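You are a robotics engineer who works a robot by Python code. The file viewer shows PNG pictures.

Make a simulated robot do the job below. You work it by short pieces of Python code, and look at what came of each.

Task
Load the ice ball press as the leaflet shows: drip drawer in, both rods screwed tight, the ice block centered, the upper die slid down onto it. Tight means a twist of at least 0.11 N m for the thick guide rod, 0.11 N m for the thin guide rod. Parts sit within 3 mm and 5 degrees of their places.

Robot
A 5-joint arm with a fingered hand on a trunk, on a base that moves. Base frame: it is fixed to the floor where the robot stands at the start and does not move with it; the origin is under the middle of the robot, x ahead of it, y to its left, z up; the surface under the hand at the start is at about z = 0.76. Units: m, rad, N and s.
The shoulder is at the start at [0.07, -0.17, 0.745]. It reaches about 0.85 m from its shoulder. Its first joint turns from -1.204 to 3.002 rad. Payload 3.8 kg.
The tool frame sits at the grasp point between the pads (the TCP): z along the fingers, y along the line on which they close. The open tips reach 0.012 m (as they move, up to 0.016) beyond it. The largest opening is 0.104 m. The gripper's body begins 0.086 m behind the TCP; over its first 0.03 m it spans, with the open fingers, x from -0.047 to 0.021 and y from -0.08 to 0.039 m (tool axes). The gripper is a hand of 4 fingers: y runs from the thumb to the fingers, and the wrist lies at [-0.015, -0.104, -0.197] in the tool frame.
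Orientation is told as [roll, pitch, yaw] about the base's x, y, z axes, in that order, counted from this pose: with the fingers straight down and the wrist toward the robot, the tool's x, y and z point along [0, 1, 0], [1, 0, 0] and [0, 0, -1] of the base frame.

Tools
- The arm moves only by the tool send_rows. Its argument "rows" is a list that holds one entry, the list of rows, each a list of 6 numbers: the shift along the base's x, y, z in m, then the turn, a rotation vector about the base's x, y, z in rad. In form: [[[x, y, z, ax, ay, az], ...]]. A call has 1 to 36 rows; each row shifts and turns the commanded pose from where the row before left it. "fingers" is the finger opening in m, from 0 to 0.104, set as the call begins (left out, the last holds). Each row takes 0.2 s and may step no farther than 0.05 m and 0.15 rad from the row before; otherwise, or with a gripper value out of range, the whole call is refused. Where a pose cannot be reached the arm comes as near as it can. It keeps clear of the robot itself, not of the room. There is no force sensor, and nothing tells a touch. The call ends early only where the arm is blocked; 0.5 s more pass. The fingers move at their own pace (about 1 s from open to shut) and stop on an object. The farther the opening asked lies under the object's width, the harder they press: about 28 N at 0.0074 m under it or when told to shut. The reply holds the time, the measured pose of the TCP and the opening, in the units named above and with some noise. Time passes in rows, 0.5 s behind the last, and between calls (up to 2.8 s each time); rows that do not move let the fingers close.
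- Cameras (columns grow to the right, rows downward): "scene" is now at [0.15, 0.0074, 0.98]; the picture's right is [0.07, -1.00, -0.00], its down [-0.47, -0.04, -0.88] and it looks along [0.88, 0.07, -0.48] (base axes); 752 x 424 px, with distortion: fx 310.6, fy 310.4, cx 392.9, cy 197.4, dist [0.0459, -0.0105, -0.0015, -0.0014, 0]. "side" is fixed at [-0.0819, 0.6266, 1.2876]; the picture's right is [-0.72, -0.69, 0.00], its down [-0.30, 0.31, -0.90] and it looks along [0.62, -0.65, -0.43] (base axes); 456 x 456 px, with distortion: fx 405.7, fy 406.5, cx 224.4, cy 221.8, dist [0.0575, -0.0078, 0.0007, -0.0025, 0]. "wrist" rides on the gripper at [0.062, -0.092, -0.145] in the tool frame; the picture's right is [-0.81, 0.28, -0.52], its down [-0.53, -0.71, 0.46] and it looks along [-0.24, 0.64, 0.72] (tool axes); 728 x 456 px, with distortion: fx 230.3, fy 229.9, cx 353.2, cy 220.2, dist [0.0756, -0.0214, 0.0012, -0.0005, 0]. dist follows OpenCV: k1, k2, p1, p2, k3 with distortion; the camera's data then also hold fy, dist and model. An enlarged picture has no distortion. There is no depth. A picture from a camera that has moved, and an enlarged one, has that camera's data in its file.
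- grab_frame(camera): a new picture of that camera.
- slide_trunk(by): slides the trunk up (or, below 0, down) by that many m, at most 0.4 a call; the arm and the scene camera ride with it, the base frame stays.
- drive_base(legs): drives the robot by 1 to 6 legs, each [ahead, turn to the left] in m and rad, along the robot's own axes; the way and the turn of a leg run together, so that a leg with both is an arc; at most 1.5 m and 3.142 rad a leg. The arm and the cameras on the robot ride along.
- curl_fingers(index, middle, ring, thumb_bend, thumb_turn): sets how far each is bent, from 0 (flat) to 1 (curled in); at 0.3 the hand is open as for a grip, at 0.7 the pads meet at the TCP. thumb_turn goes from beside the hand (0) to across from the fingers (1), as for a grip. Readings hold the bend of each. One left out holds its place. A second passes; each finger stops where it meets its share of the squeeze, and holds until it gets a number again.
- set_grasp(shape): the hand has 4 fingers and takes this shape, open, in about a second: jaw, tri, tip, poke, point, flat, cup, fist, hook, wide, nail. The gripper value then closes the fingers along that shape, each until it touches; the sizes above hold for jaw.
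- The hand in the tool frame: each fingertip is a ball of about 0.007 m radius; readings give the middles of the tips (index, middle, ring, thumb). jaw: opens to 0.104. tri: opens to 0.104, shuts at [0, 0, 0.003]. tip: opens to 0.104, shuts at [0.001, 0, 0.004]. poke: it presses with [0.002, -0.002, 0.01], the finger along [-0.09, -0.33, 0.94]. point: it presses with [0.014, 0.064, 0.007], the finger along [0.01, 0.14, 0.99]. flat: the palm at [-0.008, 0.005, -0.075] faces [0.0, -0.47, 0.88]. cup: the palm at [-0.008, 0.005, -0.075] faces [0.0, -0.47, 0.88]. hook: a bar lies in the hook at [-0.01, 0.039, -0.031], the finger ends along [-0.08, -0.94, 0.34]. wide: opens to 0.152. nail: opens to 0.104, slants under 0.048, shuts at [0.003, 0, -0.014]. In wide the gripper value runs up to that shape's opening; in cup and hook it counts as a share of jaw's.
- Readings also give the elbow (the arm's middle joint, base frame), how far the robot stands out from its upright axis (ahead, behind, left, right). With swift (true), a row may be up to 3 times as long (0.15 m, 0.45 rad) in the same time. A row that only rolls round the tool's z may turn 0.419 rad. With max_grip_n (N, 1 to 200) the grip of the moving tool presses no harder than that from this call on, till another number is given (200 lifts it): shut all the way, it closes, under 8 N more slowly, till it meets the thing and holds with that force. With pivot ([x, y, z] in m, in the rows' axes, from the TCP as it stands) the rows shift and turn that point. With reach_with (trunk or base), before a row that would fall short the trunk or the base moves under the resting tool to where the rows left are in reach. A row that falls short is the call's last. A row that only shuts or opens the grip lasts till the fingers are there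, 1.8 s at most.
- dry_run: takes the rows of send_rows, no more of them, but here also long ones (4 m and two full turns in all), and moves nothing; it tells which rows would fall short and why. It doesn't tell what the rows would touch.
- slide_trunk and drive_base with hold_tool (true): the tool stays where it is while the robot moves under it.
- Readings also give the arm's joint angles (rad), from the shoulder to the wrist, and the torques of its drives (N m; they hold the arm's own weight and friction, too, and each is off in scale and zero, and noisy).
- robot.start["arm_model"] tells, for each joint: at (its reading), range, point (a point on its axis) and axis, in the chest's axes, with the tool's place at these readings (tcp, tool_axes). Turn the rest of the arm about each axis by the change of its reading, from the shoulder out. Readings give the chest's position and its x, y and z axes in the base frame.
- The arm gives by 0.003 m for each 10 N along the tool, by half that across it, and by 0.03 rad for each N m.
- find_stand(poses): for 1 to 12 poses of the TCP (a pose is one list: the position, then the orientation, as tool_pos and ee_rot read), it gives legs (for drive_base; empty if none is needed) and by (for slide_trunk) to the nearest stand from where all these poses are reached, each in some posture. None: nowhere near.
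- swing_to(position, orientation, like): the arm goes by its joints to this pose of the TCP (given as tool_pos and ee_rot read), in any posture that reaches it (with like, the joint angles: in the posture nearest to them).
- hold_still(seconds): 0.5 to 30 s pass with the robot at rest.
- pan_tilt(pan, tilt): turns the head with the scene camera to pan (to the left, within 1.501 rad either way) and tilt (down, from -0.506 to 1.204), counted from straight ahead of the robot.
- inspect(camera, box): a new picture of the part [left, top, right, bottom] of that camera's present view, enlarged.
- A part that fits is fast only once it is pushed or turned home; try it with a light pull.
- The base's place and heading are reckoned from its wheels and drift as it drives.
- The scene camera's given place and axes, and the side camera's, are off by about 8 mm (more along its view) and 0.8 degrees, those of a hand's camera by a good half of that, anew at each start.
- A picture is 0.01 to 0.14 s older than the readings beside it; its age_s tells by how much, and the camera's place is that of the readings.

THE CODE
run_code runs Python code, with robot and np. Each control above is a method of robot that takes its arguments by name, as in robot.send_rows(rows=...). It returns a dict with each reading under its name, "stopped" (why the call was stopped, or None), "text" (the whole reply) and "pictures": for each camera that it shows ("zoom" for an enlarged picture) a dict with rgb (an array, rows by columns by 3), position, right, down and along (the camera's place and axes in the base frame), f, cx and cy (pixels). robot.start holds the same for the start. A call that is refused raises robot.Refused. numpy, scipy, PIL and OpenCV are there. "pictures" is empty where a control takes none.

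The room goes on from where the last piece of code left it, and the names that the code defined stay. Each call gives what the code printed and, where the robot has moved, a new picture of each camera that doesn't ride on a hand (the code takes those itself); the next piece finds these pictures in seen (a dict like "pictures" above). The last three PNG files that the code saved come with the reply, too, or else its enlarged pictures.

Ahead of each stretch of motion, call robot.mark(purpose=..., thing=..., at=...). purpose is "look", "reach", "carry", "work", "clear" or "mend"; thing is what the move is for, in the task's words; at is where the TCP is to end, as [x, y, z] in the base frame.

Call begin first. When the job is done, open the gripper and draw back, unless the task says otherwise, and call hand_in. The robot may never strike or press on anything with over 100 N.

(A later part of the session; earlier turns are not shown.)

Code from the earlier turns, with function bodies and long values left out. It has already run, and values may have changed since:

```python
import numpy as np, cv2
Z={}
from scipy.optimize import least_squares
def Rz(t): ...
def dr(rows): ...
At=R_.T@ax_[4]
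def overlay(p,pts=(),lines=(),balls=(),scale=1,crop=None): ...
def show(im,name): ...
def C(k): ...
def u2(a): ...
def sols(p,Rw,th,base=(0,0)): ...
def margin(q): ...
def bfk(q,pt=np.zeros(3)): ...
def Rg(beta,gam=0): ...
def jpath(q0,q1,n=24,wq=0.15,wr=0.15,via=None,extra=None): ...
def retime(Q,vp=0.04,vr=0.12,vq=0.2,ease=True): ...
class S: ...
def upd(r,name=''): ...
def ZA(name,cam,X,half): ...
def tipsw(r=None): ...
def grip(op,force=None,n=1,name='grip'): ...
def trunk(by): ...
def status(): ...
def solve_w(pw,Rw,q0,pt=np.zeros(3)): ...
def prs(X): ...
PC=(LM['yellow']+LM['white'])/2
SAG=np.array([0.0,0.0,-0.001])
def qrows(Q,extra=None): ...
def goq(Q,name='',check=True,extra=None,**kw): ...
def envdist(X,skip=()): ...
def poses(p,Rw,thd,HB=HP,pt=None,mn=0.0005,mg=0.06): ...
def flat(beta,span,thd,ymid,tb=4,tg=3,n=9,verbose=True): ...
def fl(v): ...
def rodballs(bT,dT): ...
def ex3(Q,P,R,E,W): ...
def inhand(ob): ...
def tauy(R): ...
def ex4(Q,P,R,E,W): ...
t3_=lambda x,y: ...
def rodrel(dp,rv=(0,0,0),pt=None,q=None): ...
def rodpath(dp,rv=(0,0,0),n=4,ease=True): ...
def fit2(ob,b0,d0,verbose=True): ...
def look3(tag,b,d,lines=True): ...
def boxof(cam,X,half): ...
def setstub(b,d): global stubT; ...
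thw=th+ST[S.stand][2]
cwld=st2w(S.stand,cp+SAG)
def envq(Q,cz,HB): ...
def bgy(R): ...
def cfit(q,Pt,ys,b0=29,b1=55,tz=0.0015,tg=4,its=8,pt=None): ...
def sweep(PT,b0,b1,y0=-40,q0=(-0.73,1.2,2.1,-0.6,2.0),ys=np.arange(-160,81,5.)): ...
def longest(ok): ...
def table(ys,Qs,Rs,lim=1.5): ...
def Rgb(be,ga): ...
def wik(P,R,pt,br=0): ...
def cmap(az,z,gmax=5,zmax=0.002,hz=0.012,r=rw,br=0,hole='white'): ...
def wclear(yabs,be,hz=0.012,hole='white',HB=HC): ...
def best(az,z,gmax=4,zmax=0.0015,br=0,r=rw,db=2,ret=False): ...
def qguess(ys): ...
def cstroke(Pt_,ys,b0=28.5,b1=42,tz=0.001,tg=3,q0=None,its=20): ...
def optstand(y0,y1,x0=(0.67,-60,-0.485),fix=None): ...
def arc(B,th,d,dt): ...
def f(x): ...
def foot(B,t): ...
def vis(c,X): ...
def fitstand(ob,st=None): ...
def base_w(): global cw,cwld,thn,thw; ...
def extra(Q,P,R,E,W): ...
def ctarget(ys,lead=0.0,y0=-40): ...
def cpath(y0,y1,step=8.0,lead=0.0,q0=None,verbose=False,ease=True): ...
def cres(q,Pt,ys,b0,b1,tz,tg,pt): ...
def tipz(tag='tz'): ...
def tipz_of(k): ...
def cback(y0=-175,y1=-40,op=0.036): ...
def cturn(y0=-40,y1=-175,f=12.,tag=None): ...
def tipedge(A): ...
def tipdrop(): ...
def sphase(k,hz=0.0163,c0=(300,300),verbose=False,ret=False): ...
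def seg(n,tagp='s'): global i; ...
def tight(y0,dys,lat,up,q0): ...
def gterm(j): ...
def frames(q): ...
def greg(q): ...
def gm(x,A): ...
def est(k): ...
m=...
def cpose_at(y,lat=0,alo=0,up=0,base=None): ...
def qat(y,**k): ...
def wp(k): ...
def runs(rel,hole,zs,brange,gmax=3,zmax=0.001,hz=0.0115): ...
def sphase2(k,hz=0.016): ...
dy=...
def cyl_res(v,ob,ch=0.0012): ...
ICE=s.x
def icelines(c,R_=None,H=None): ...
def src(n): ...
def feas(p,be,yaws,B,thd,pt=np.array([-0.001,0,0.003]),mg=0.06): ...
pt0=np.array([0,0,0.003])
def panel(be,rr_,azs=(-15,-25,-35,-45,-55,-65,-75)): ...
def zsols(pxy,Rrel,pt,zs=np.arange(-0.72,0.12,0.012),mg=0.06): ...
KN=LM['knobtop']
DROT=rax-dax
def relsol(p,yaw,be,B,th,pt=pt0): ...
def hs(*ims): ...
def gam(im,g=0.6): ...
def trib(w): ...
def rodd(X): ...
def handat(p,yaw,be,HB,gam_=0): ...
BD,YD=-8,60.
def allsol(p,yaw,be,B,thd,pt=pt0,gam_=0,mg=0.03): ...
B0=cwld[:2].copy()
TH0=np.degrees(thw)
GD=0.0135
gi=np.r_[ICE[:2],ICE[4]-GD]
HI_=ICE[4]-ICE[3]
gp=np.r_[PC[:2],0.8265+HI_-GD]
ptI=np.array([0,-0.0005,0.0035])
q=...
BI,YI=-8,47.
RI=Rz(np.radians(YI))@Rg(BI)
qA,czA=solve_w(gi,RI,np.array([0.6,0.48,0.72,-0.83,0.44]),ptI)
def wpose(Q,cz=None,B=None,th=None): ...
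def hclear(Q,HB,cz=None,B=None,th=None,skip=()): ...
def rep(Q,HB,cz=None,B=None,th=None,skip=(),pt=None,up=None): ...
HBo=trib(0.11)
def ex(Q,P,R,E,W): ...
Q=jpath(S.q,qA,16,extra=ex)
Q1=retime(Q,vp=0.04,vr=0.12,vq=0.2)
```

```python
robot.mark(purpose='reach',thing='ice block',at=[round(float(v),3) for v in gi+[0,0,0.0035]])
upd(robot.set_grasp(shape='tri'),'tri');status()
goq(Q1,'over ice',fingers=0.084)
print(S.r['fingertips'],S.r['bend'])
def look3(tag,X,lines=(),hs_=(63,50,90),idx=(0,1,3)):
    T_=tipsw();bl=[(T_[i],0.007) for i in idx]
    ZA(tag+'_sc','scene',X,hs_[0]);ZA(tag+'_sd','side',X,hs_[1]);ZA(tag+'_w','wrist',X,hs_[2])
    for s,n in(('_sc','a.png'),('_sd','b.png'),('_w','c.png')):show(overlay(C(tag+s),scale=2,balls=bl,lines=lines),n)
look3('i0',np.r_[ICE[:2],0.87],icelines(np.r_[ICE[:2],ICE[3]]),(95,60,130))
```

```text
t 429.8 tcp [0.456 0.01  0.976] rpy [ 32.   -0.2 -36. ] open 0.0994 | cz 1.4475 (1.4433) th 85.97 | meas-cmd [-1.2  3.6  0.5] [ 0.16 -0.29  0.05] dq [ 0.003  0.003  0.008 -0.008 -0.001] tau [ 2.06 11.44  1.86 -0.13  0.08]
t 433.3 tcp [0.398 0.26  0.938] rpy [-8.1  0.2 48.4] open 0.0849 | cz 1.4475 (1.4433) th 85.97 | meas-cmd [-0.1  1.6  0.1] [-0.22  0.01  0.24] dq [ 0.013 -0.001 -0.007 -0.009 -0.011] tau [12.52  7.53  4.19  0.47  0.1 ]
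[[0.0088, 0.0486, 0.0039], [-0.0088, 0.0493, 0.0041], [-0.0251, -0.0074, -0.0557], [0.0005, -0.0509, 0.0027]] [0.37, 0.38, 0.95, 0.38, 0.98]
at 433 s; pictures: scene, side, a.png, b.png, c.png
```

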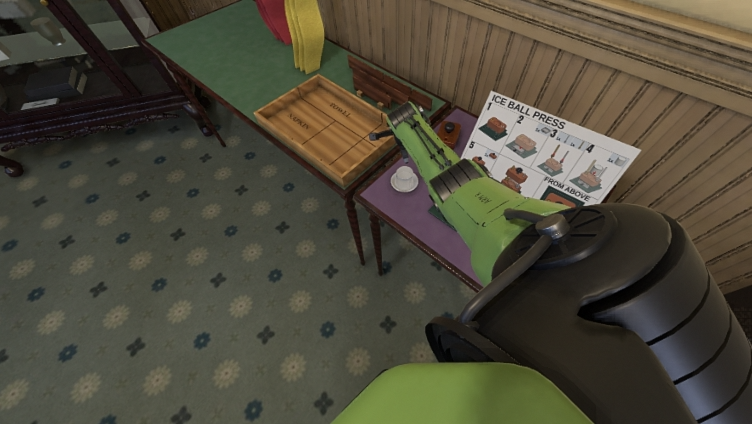

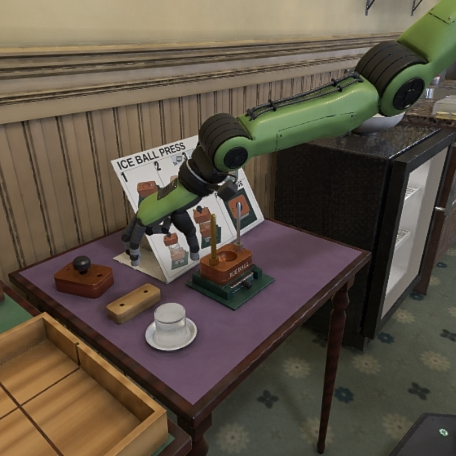

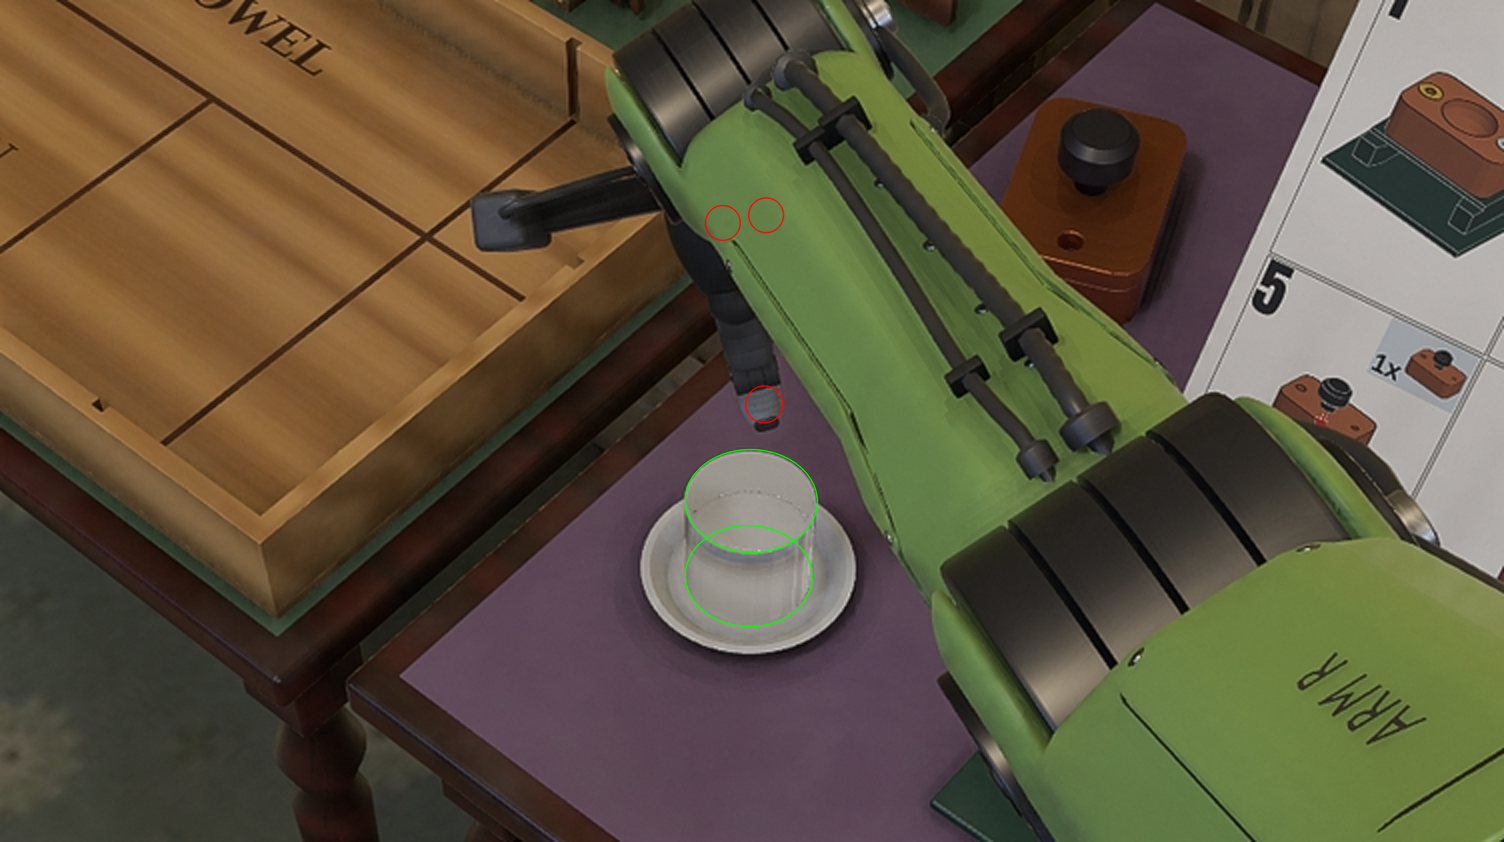

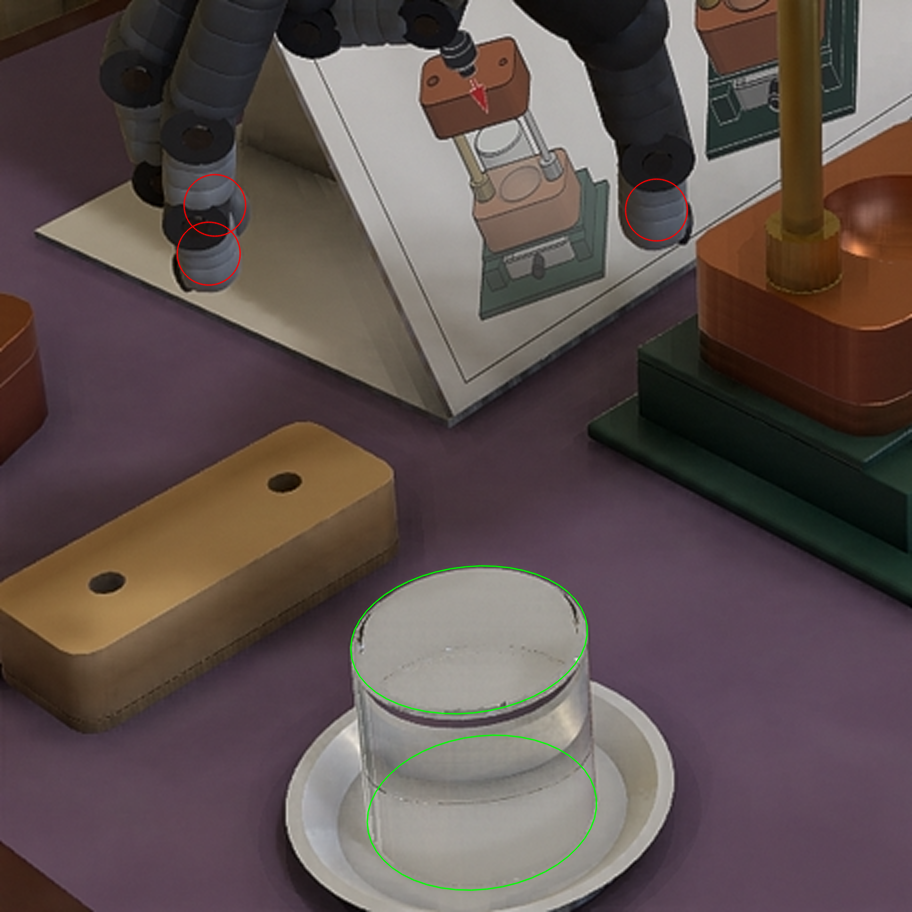

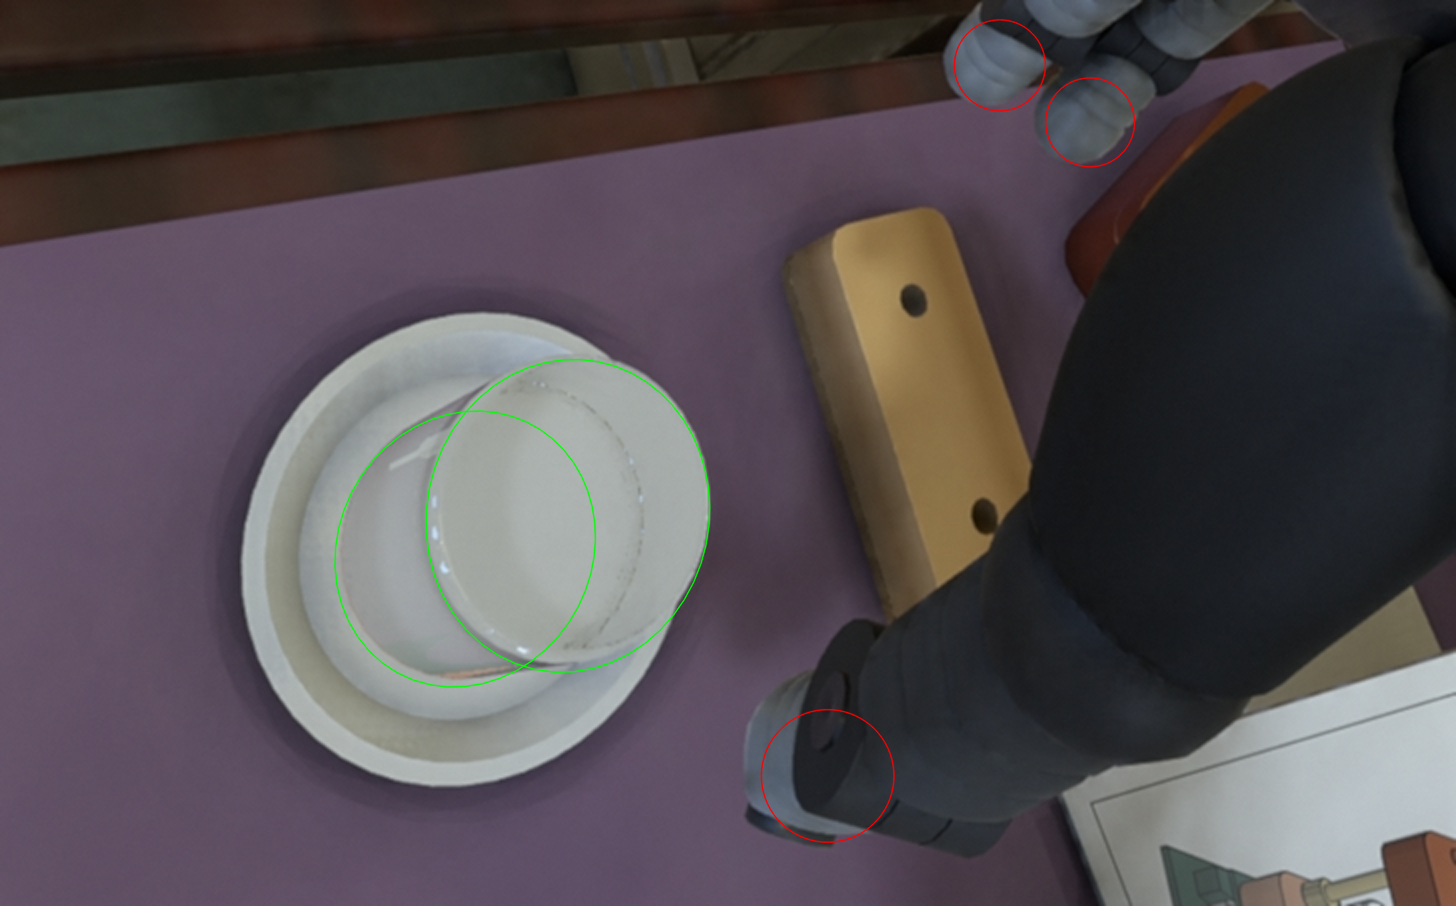

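```python
T_=tipsw();print('mid',(T_[:2].mean(0)+T_[3])/2,gi)
trunk(czA-S.cz)
T_=tipsw();print('mid',((T_[:2].mean(0)+T_[3])/2-gi)*1e3)
look3('i1',np.r_[ICE[:2],0.80],icelines(np.r_[ICE[:2],ICE[3]]),(63,40,130))
```

```text
mid [0.408 0.254 0.935] [0.409 0.253 0.804]
t 435.4 tcp [0.398 0.261 0.808] rpy [-8.   0.2 48.2] open 0.0849 | cz 1.3174 (1.3166) th 85.97 | meas-cmd [ 0.3  2.5 -0.4] [-0.15  0.18  0.06] dq [ 0.013 -0.002 -0.017  0.002 -0.009] tau [13.14  6.87  3.6   0.62  0.1 ]
mid [-0.188  2.344  0.739]
at 435 s; pictures: scene, side, a.png, b.png, c.png
```

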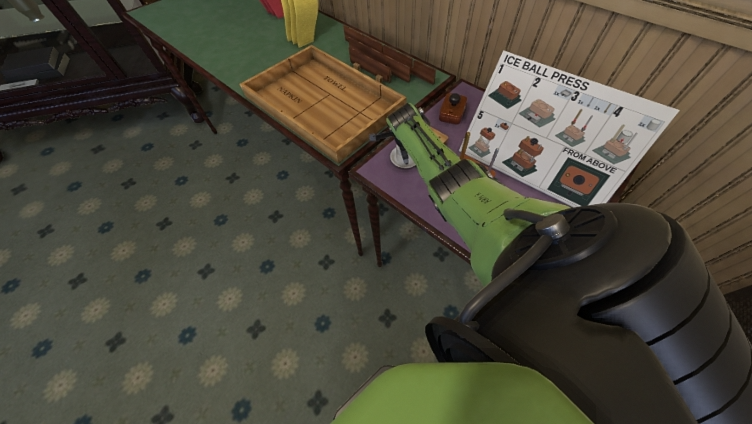

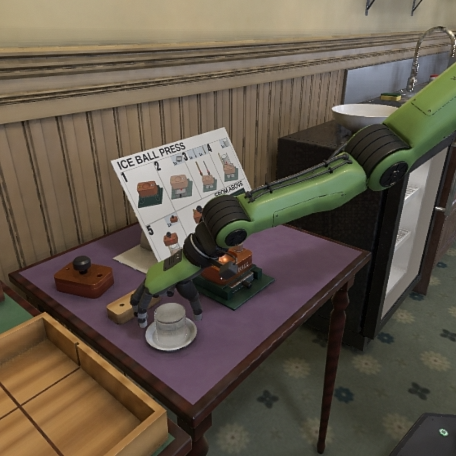

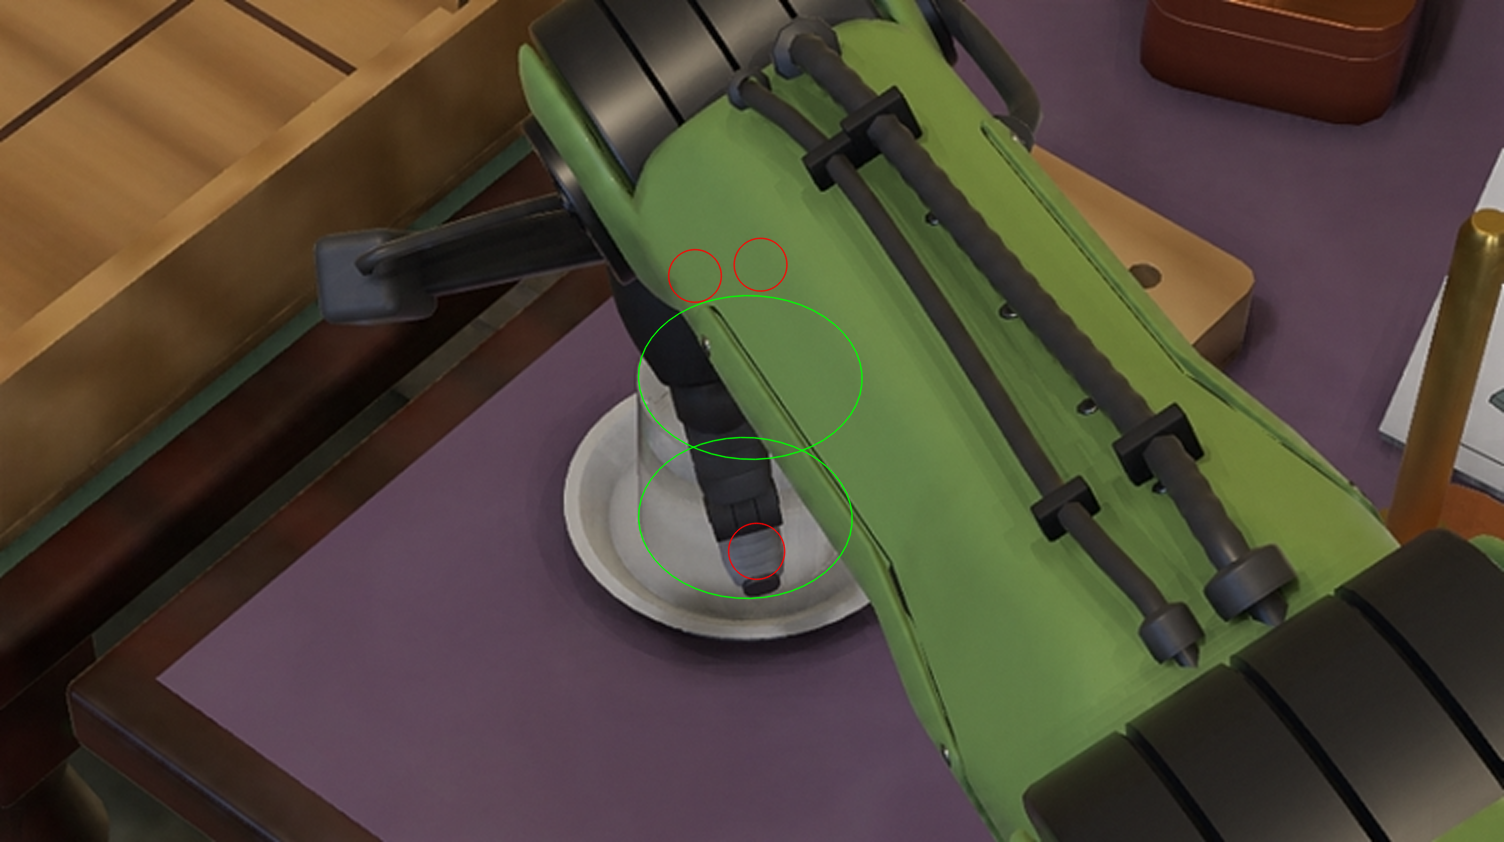

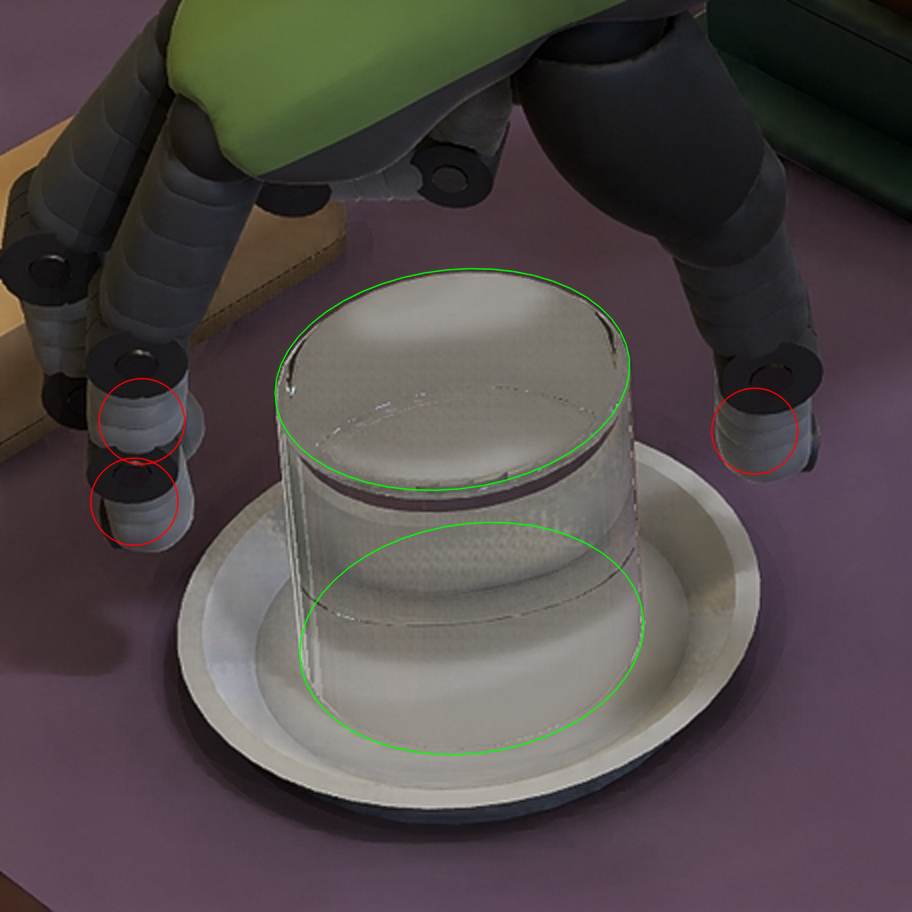

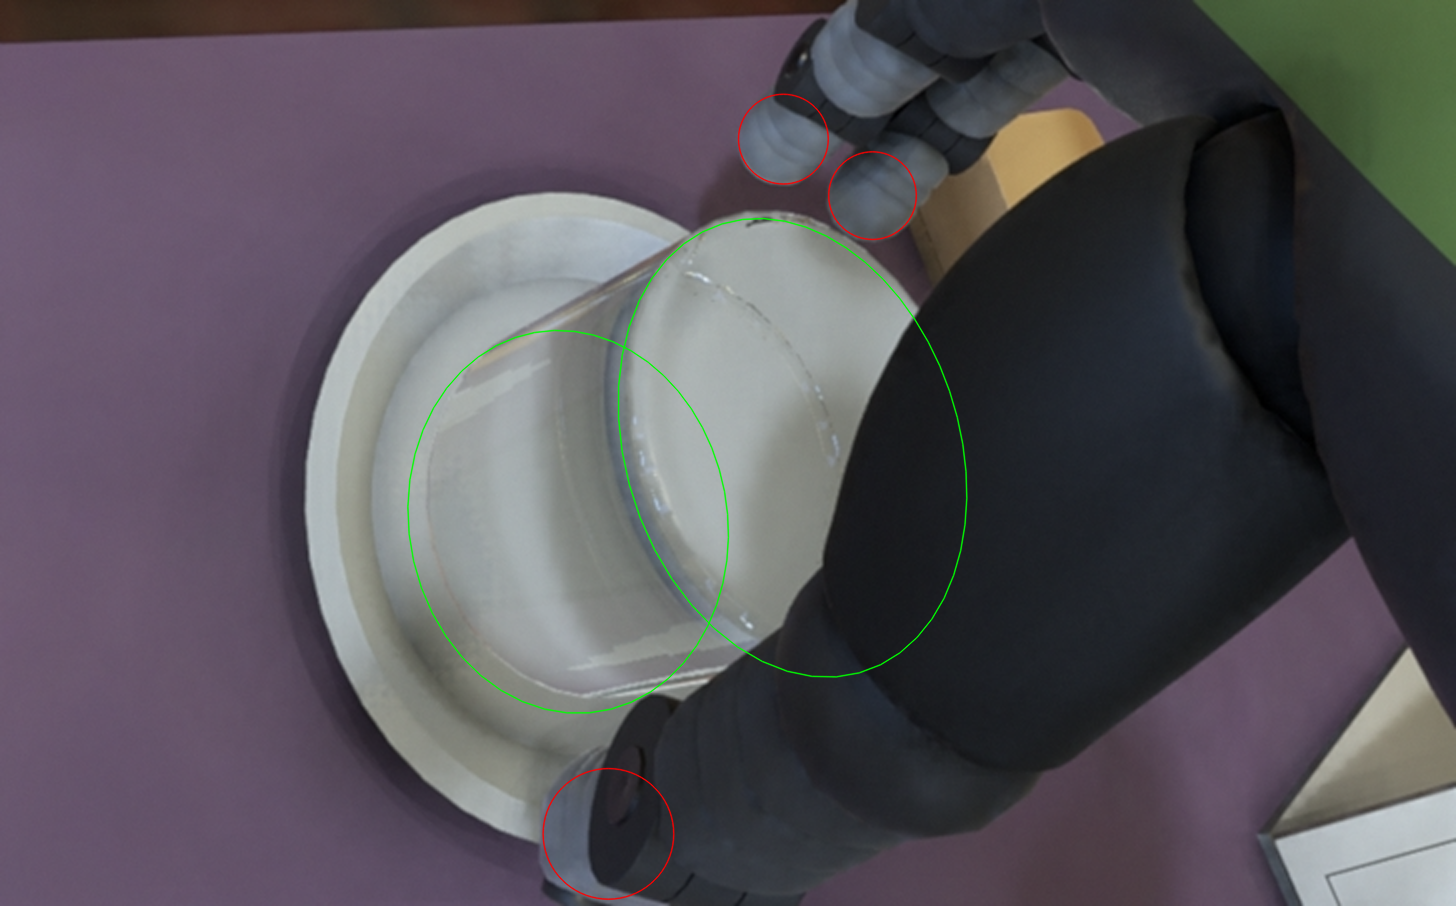

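```python
grip(0.0,16,name='grip ice')
look3('i2',np.r_[ICE[:2],0.80],icelines(np.r_[ICE[:2],ICE[3]]),(63,40,130))
```

```text
t 437.3 tcp [0.397 0.26  0.808] rpy [-8.   0.3 48.2] open 0.0524 | cz 1.3174 (1.3165) th 85.97 | meas-cmd [-0.8  1.4 -0.3] [-0.23  0.26  0.06] dq [ 0.015 -0.002 -0.022  0.005 -0.009] tau [12.62  7.25  3.87  0.51  0.11]
   tips [[0.0087, 0.0284, 0.0041], [-0.0086, 0.0323, 0.0032], [-0.0251, -0.0074, -0.0557], [-0.0006, -0.0381, 0.0025]] [0.53, 0.51, 0.95, 0.47, 0.99]
at 437 s; pictures: scene, side, a.png, b.png, c.png
```

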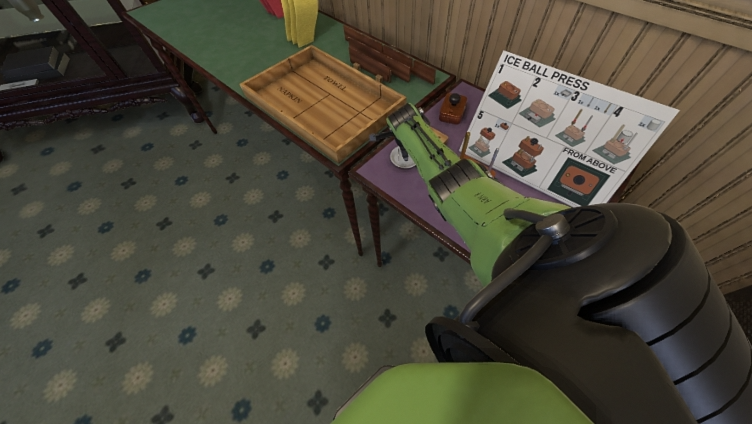

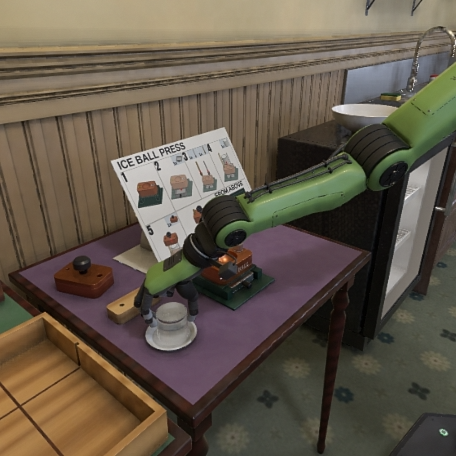

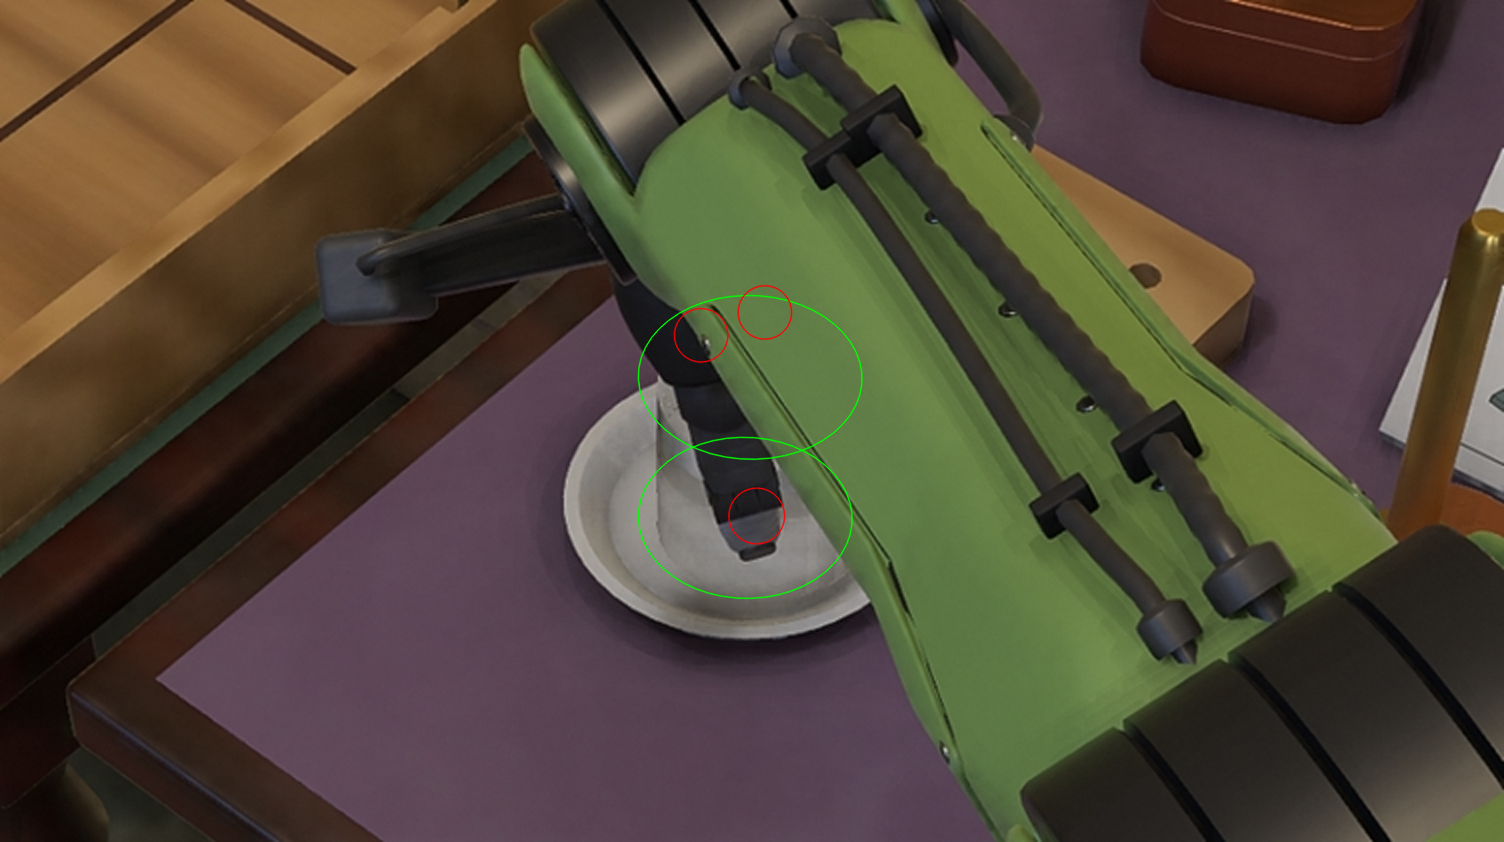

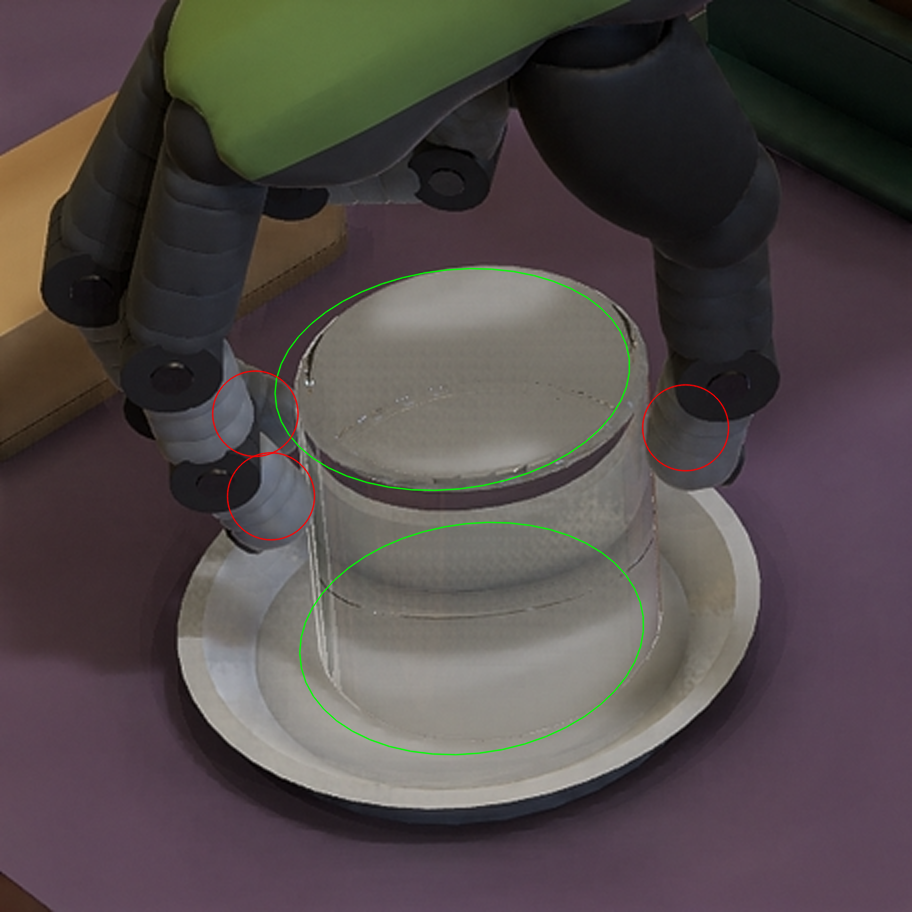

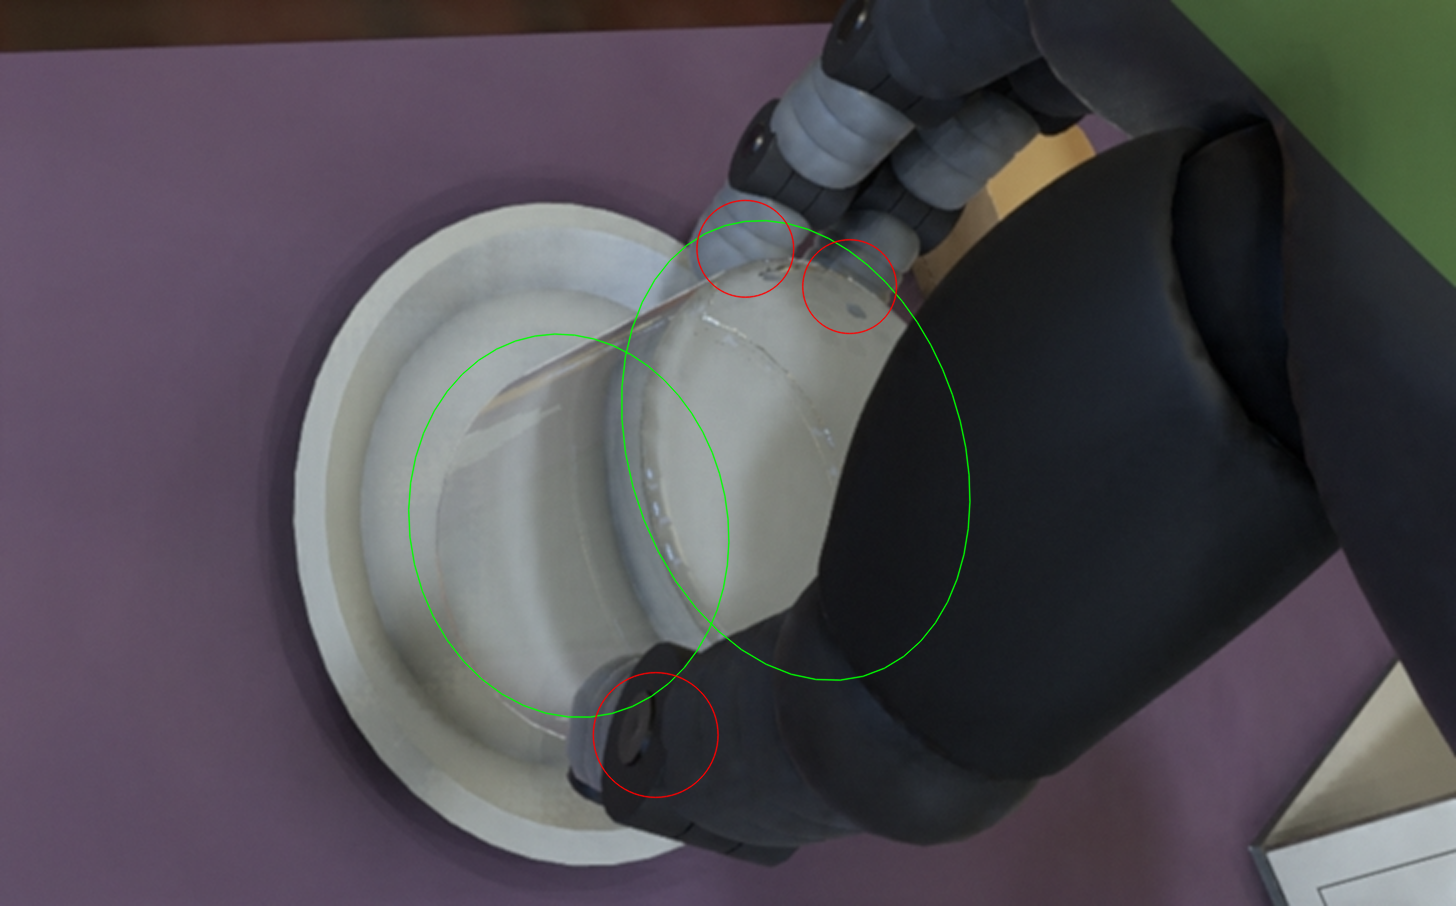

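```python
r=robot.grab_frame(camera='wrist');print(r['text'][:900])
bx=boxof('wrist',np.r_[ICE[:2],0.80],130)
a=Z['i2_w']['rgb'].astype(float);ZA('i2b_w','wrist',np.r_[ICE[:2],0.80],130);b=Z['i2b_w']['rgb'].astype(float)
show(np.clip(128+(b-a)*4,0,255).astype(np.uint8),'a.png')
a=Z['i2_sd']['rgb'].astype(float);ZA('i2b_sd','side',np.r_[ICE[:2],0.80],40);b=Z['i2b_sd']['rgb'].astype(float)
show(np.clip(128+(b-a)*4,0,255).astype(np.uint8),'b.png')
def c3(t):
    t=np.array(t)[[0,1,3]];R=Rg(BI);X=t@R.T;A=2*(X[1:,:2]-X[0,:2]);bb=(X[1:,:2]**2).sum(1)-(X[0,:2]**2).sum();c=np.linalg.solve(A,bb);return (c[::-1]*1e3).round(1),round(float(np.linalg.norm(X[0,:2]-c)*1e3),1),(X[:,2]*1e3).round(1)
print(c3(S.r['fingertips']))
```

```text
taken
(array([-8.2, -3.3]), 35.6, array([-5.3, -2. , -2.4]))
at 437 s; pictures: a.png, b.png
```

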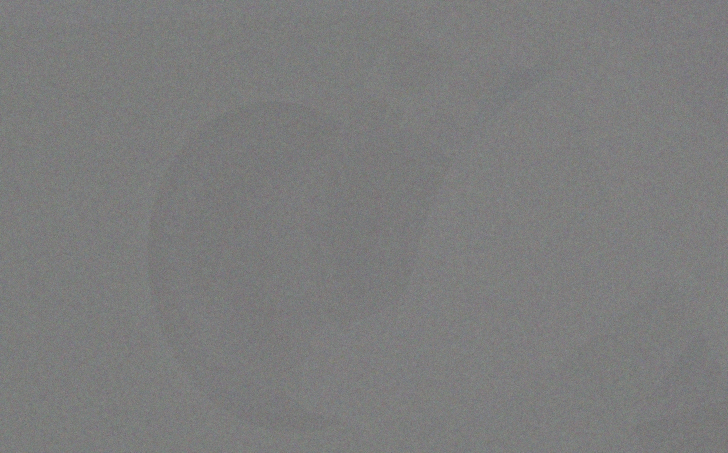

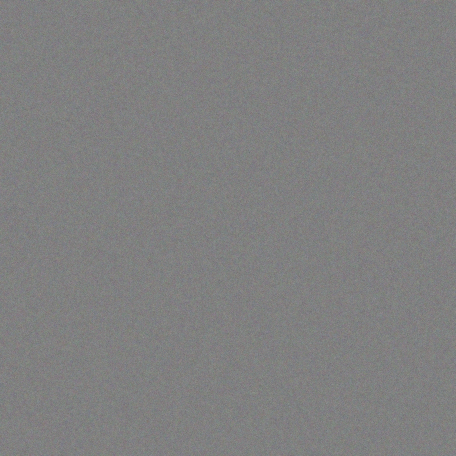

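```python
def crop(k,b,s=3,g=1.0,**kw):
    return gam(overlay(C(k),scale=s,crop=b,**kw),g)
show(hs(crop('i1_sd',(110,110,390,420)),crop('i2_sd',(110,110,390,420))),'a.png')
show(hs(crop('i1_sc',(270,130,450,330),4),crop('i2_sc',(270,130,450,330),4)),'b.png')
show(hs(crop('i1_w',(130,80,490,440),2),crop('i2_w',(130,80,490,440),2)),'c.png')
```

```text
at 437 s; pictures: a.png, b.png, c.png
```

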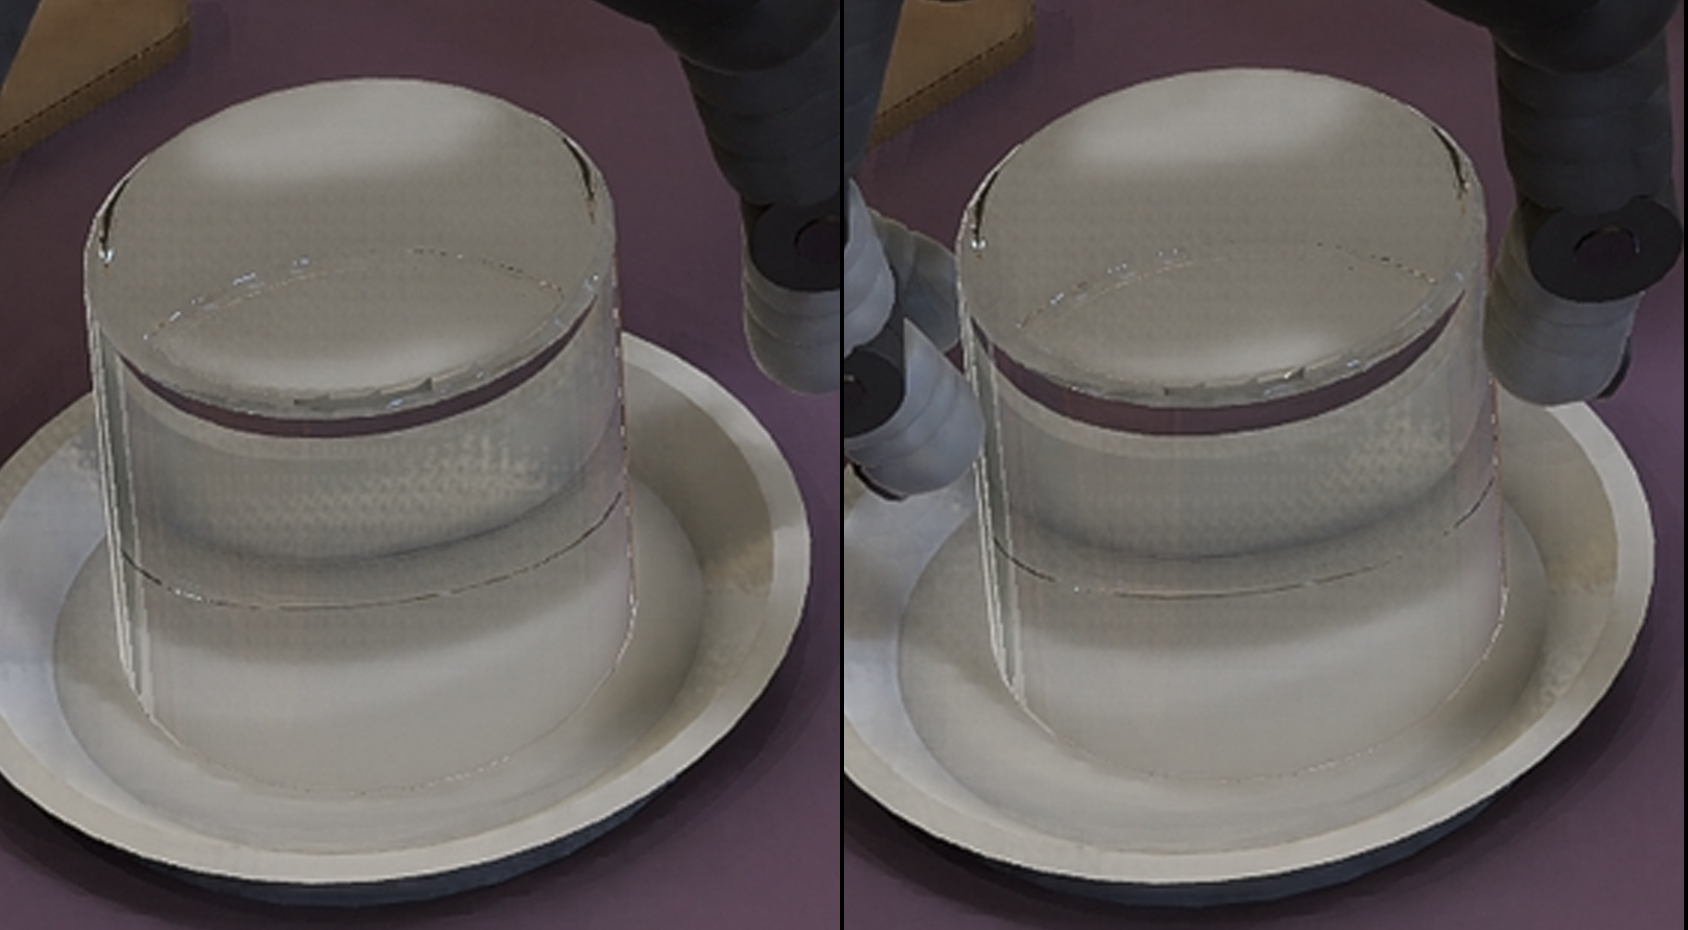

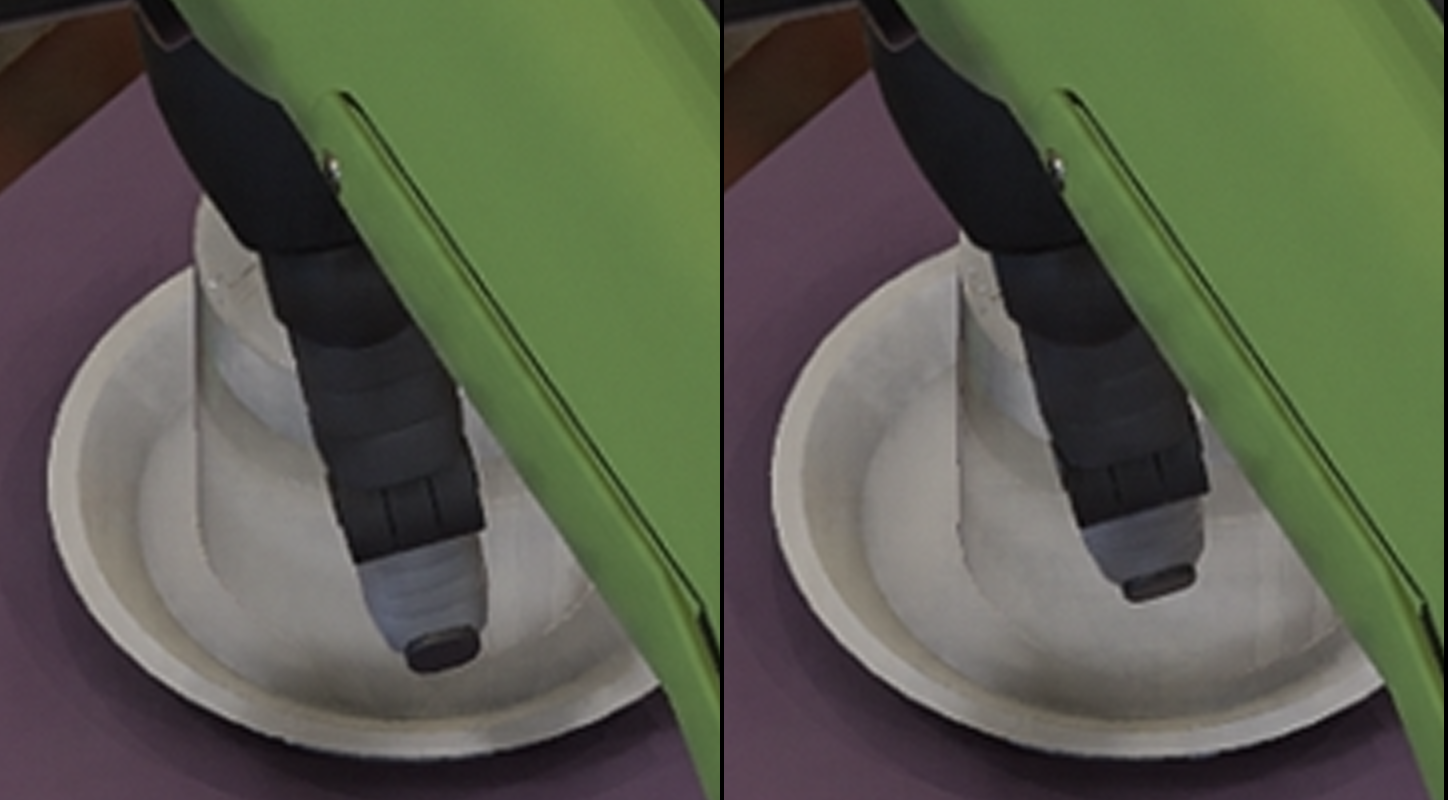

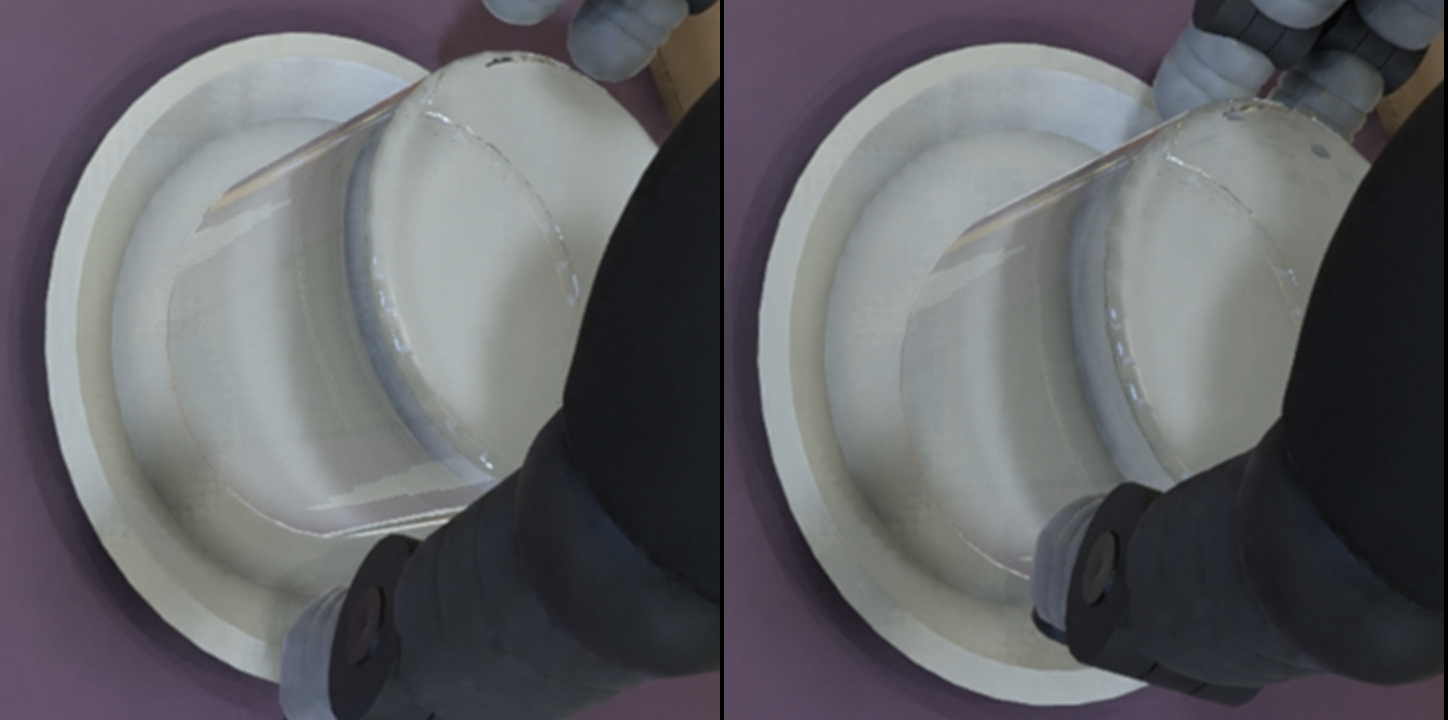

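```python
robot.mark(purpose='mend',thing='ice block',at=[round(float(v),3) for v in gi+[0.004,-0.004,0.0035]])
dp=-0.0062*u2(np.radians(YI+90));dp=np.r_[dp[:2],0]
q,dy=rodrel(dp,pt=ptI);print(q,dy)
Q=np.array([S.q,S.q,(S.q+q)/2,q])
goq(Q,'recentre',fingers=0.068);print(S.r['fingertips'],S.r['bend'])
ic=np.r_[ICE[:2]+[0.00125,-0.0051],ICE[3]]
T_=tipsw();m=(T_[:2].mean(0)+T_[3])/2;print('ice in hand',((ic-m)[:2]@Rz(np.radians(YI))[:2,:2]*1e3)[::-1])
look3('i3',np.r_[ICE[:2],0.80],icelines(ic),(63,40,130))
```

```text
Traceback (most recent call last):
  File "code241", line 3, in <module>
    q,dy=rodrel(dp,pt=ptI);print(q,dy)
         ~~~~~~^^^^^^^^^^^
  File "code154", line 7, in rodrel
    y=brentq(lambda y:g(y)[1],np.radians(-9),np.radians(9),xtol=1e-9)
ValueError: f(a) and f(b) must have different signs
at 437 s; pictures: none, as the robot has not moved
```

```python
upI=Rg(BI)[2].copy()
def axik(p,up,pt,q0,cz=None,B=None,th=None,ax=np.array([0,0,1.]),tol=1e-6):
    """joints that put tool point pt at world p with the tool vector up along ax; the yaw is what comes"""
    def f(q):
        Pw,Rw,_,_=wpose(q,cz,B,th);return np.r_[(Pw[0]+Rw[0]@pt-p)*5,np.cross(Rw[0]@up,ax)]
    s=least_squares(f,q0,method='lm',xtol=1e-13,ftol=1e-13);assert np.linalg.norm(s.fun)<tol,s.fun;return s.x
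def at(pt,q=None):
    Pw,Rw,_,_=wpose(S.q if q is None else q);return Pw[0]+Rw[0]@pt
def yawof(q): return float(np.degrees(bgy(wpose(q)[1])[2][0]))
q=axik(at(ptI)+dp,upI,ptI,S.q);print(q,yawof(q))
Q=np.array([S.q,S.q,(S.q+q)/2,q])
goq(Q,'recentre',fingers=0.068);print(S.r['fingertips'],S.r['bend'])
ic=np.r_[ICE[:2]+[0.00125,-0.0051],ICE[3]]
T_=tipsw();m=(T_[:2].mean(0)+T_[3])/2;print('ice in hand',((ic-m)[:2]@Rz(np.radians(YI))[:2,:2]*1e3)[::-1])
look3('i3',np.r_[ICE[:2],0.80],icelines(ic),(63,40,130))
```

```text
[ 0.584  0.484  0.734 -0.836  0.459] 46.03859941531771
t 438.8 tcp [0.402 0.257 0.808] rpy [-8.1  0.2 47.5] open 0.0679 | cz 1.3174 (1.3165) th 85.97 | meas-cmd [-0.3  2.8 -0.5] [-0.22  0.02  0.28] dq [ 0.015 -0.002 -0.024  0.009 -0.01 ] tau [12.58  7.52  4.01  0.53  0.1 ]
[[0.0091, 0.0405, 0.0036], [-0.0089, 0.0407, 0.0035], [-0.0251, -0.0074, -0.0557], [-0.0003, -0.042, 0.0031]] [0.44, 0.44, 0.95, 0.44, 0.99]
ice in hand [-0.204 -4.496]
at 439 s; pictures: scene, side, a.png, b.png, c.png
```

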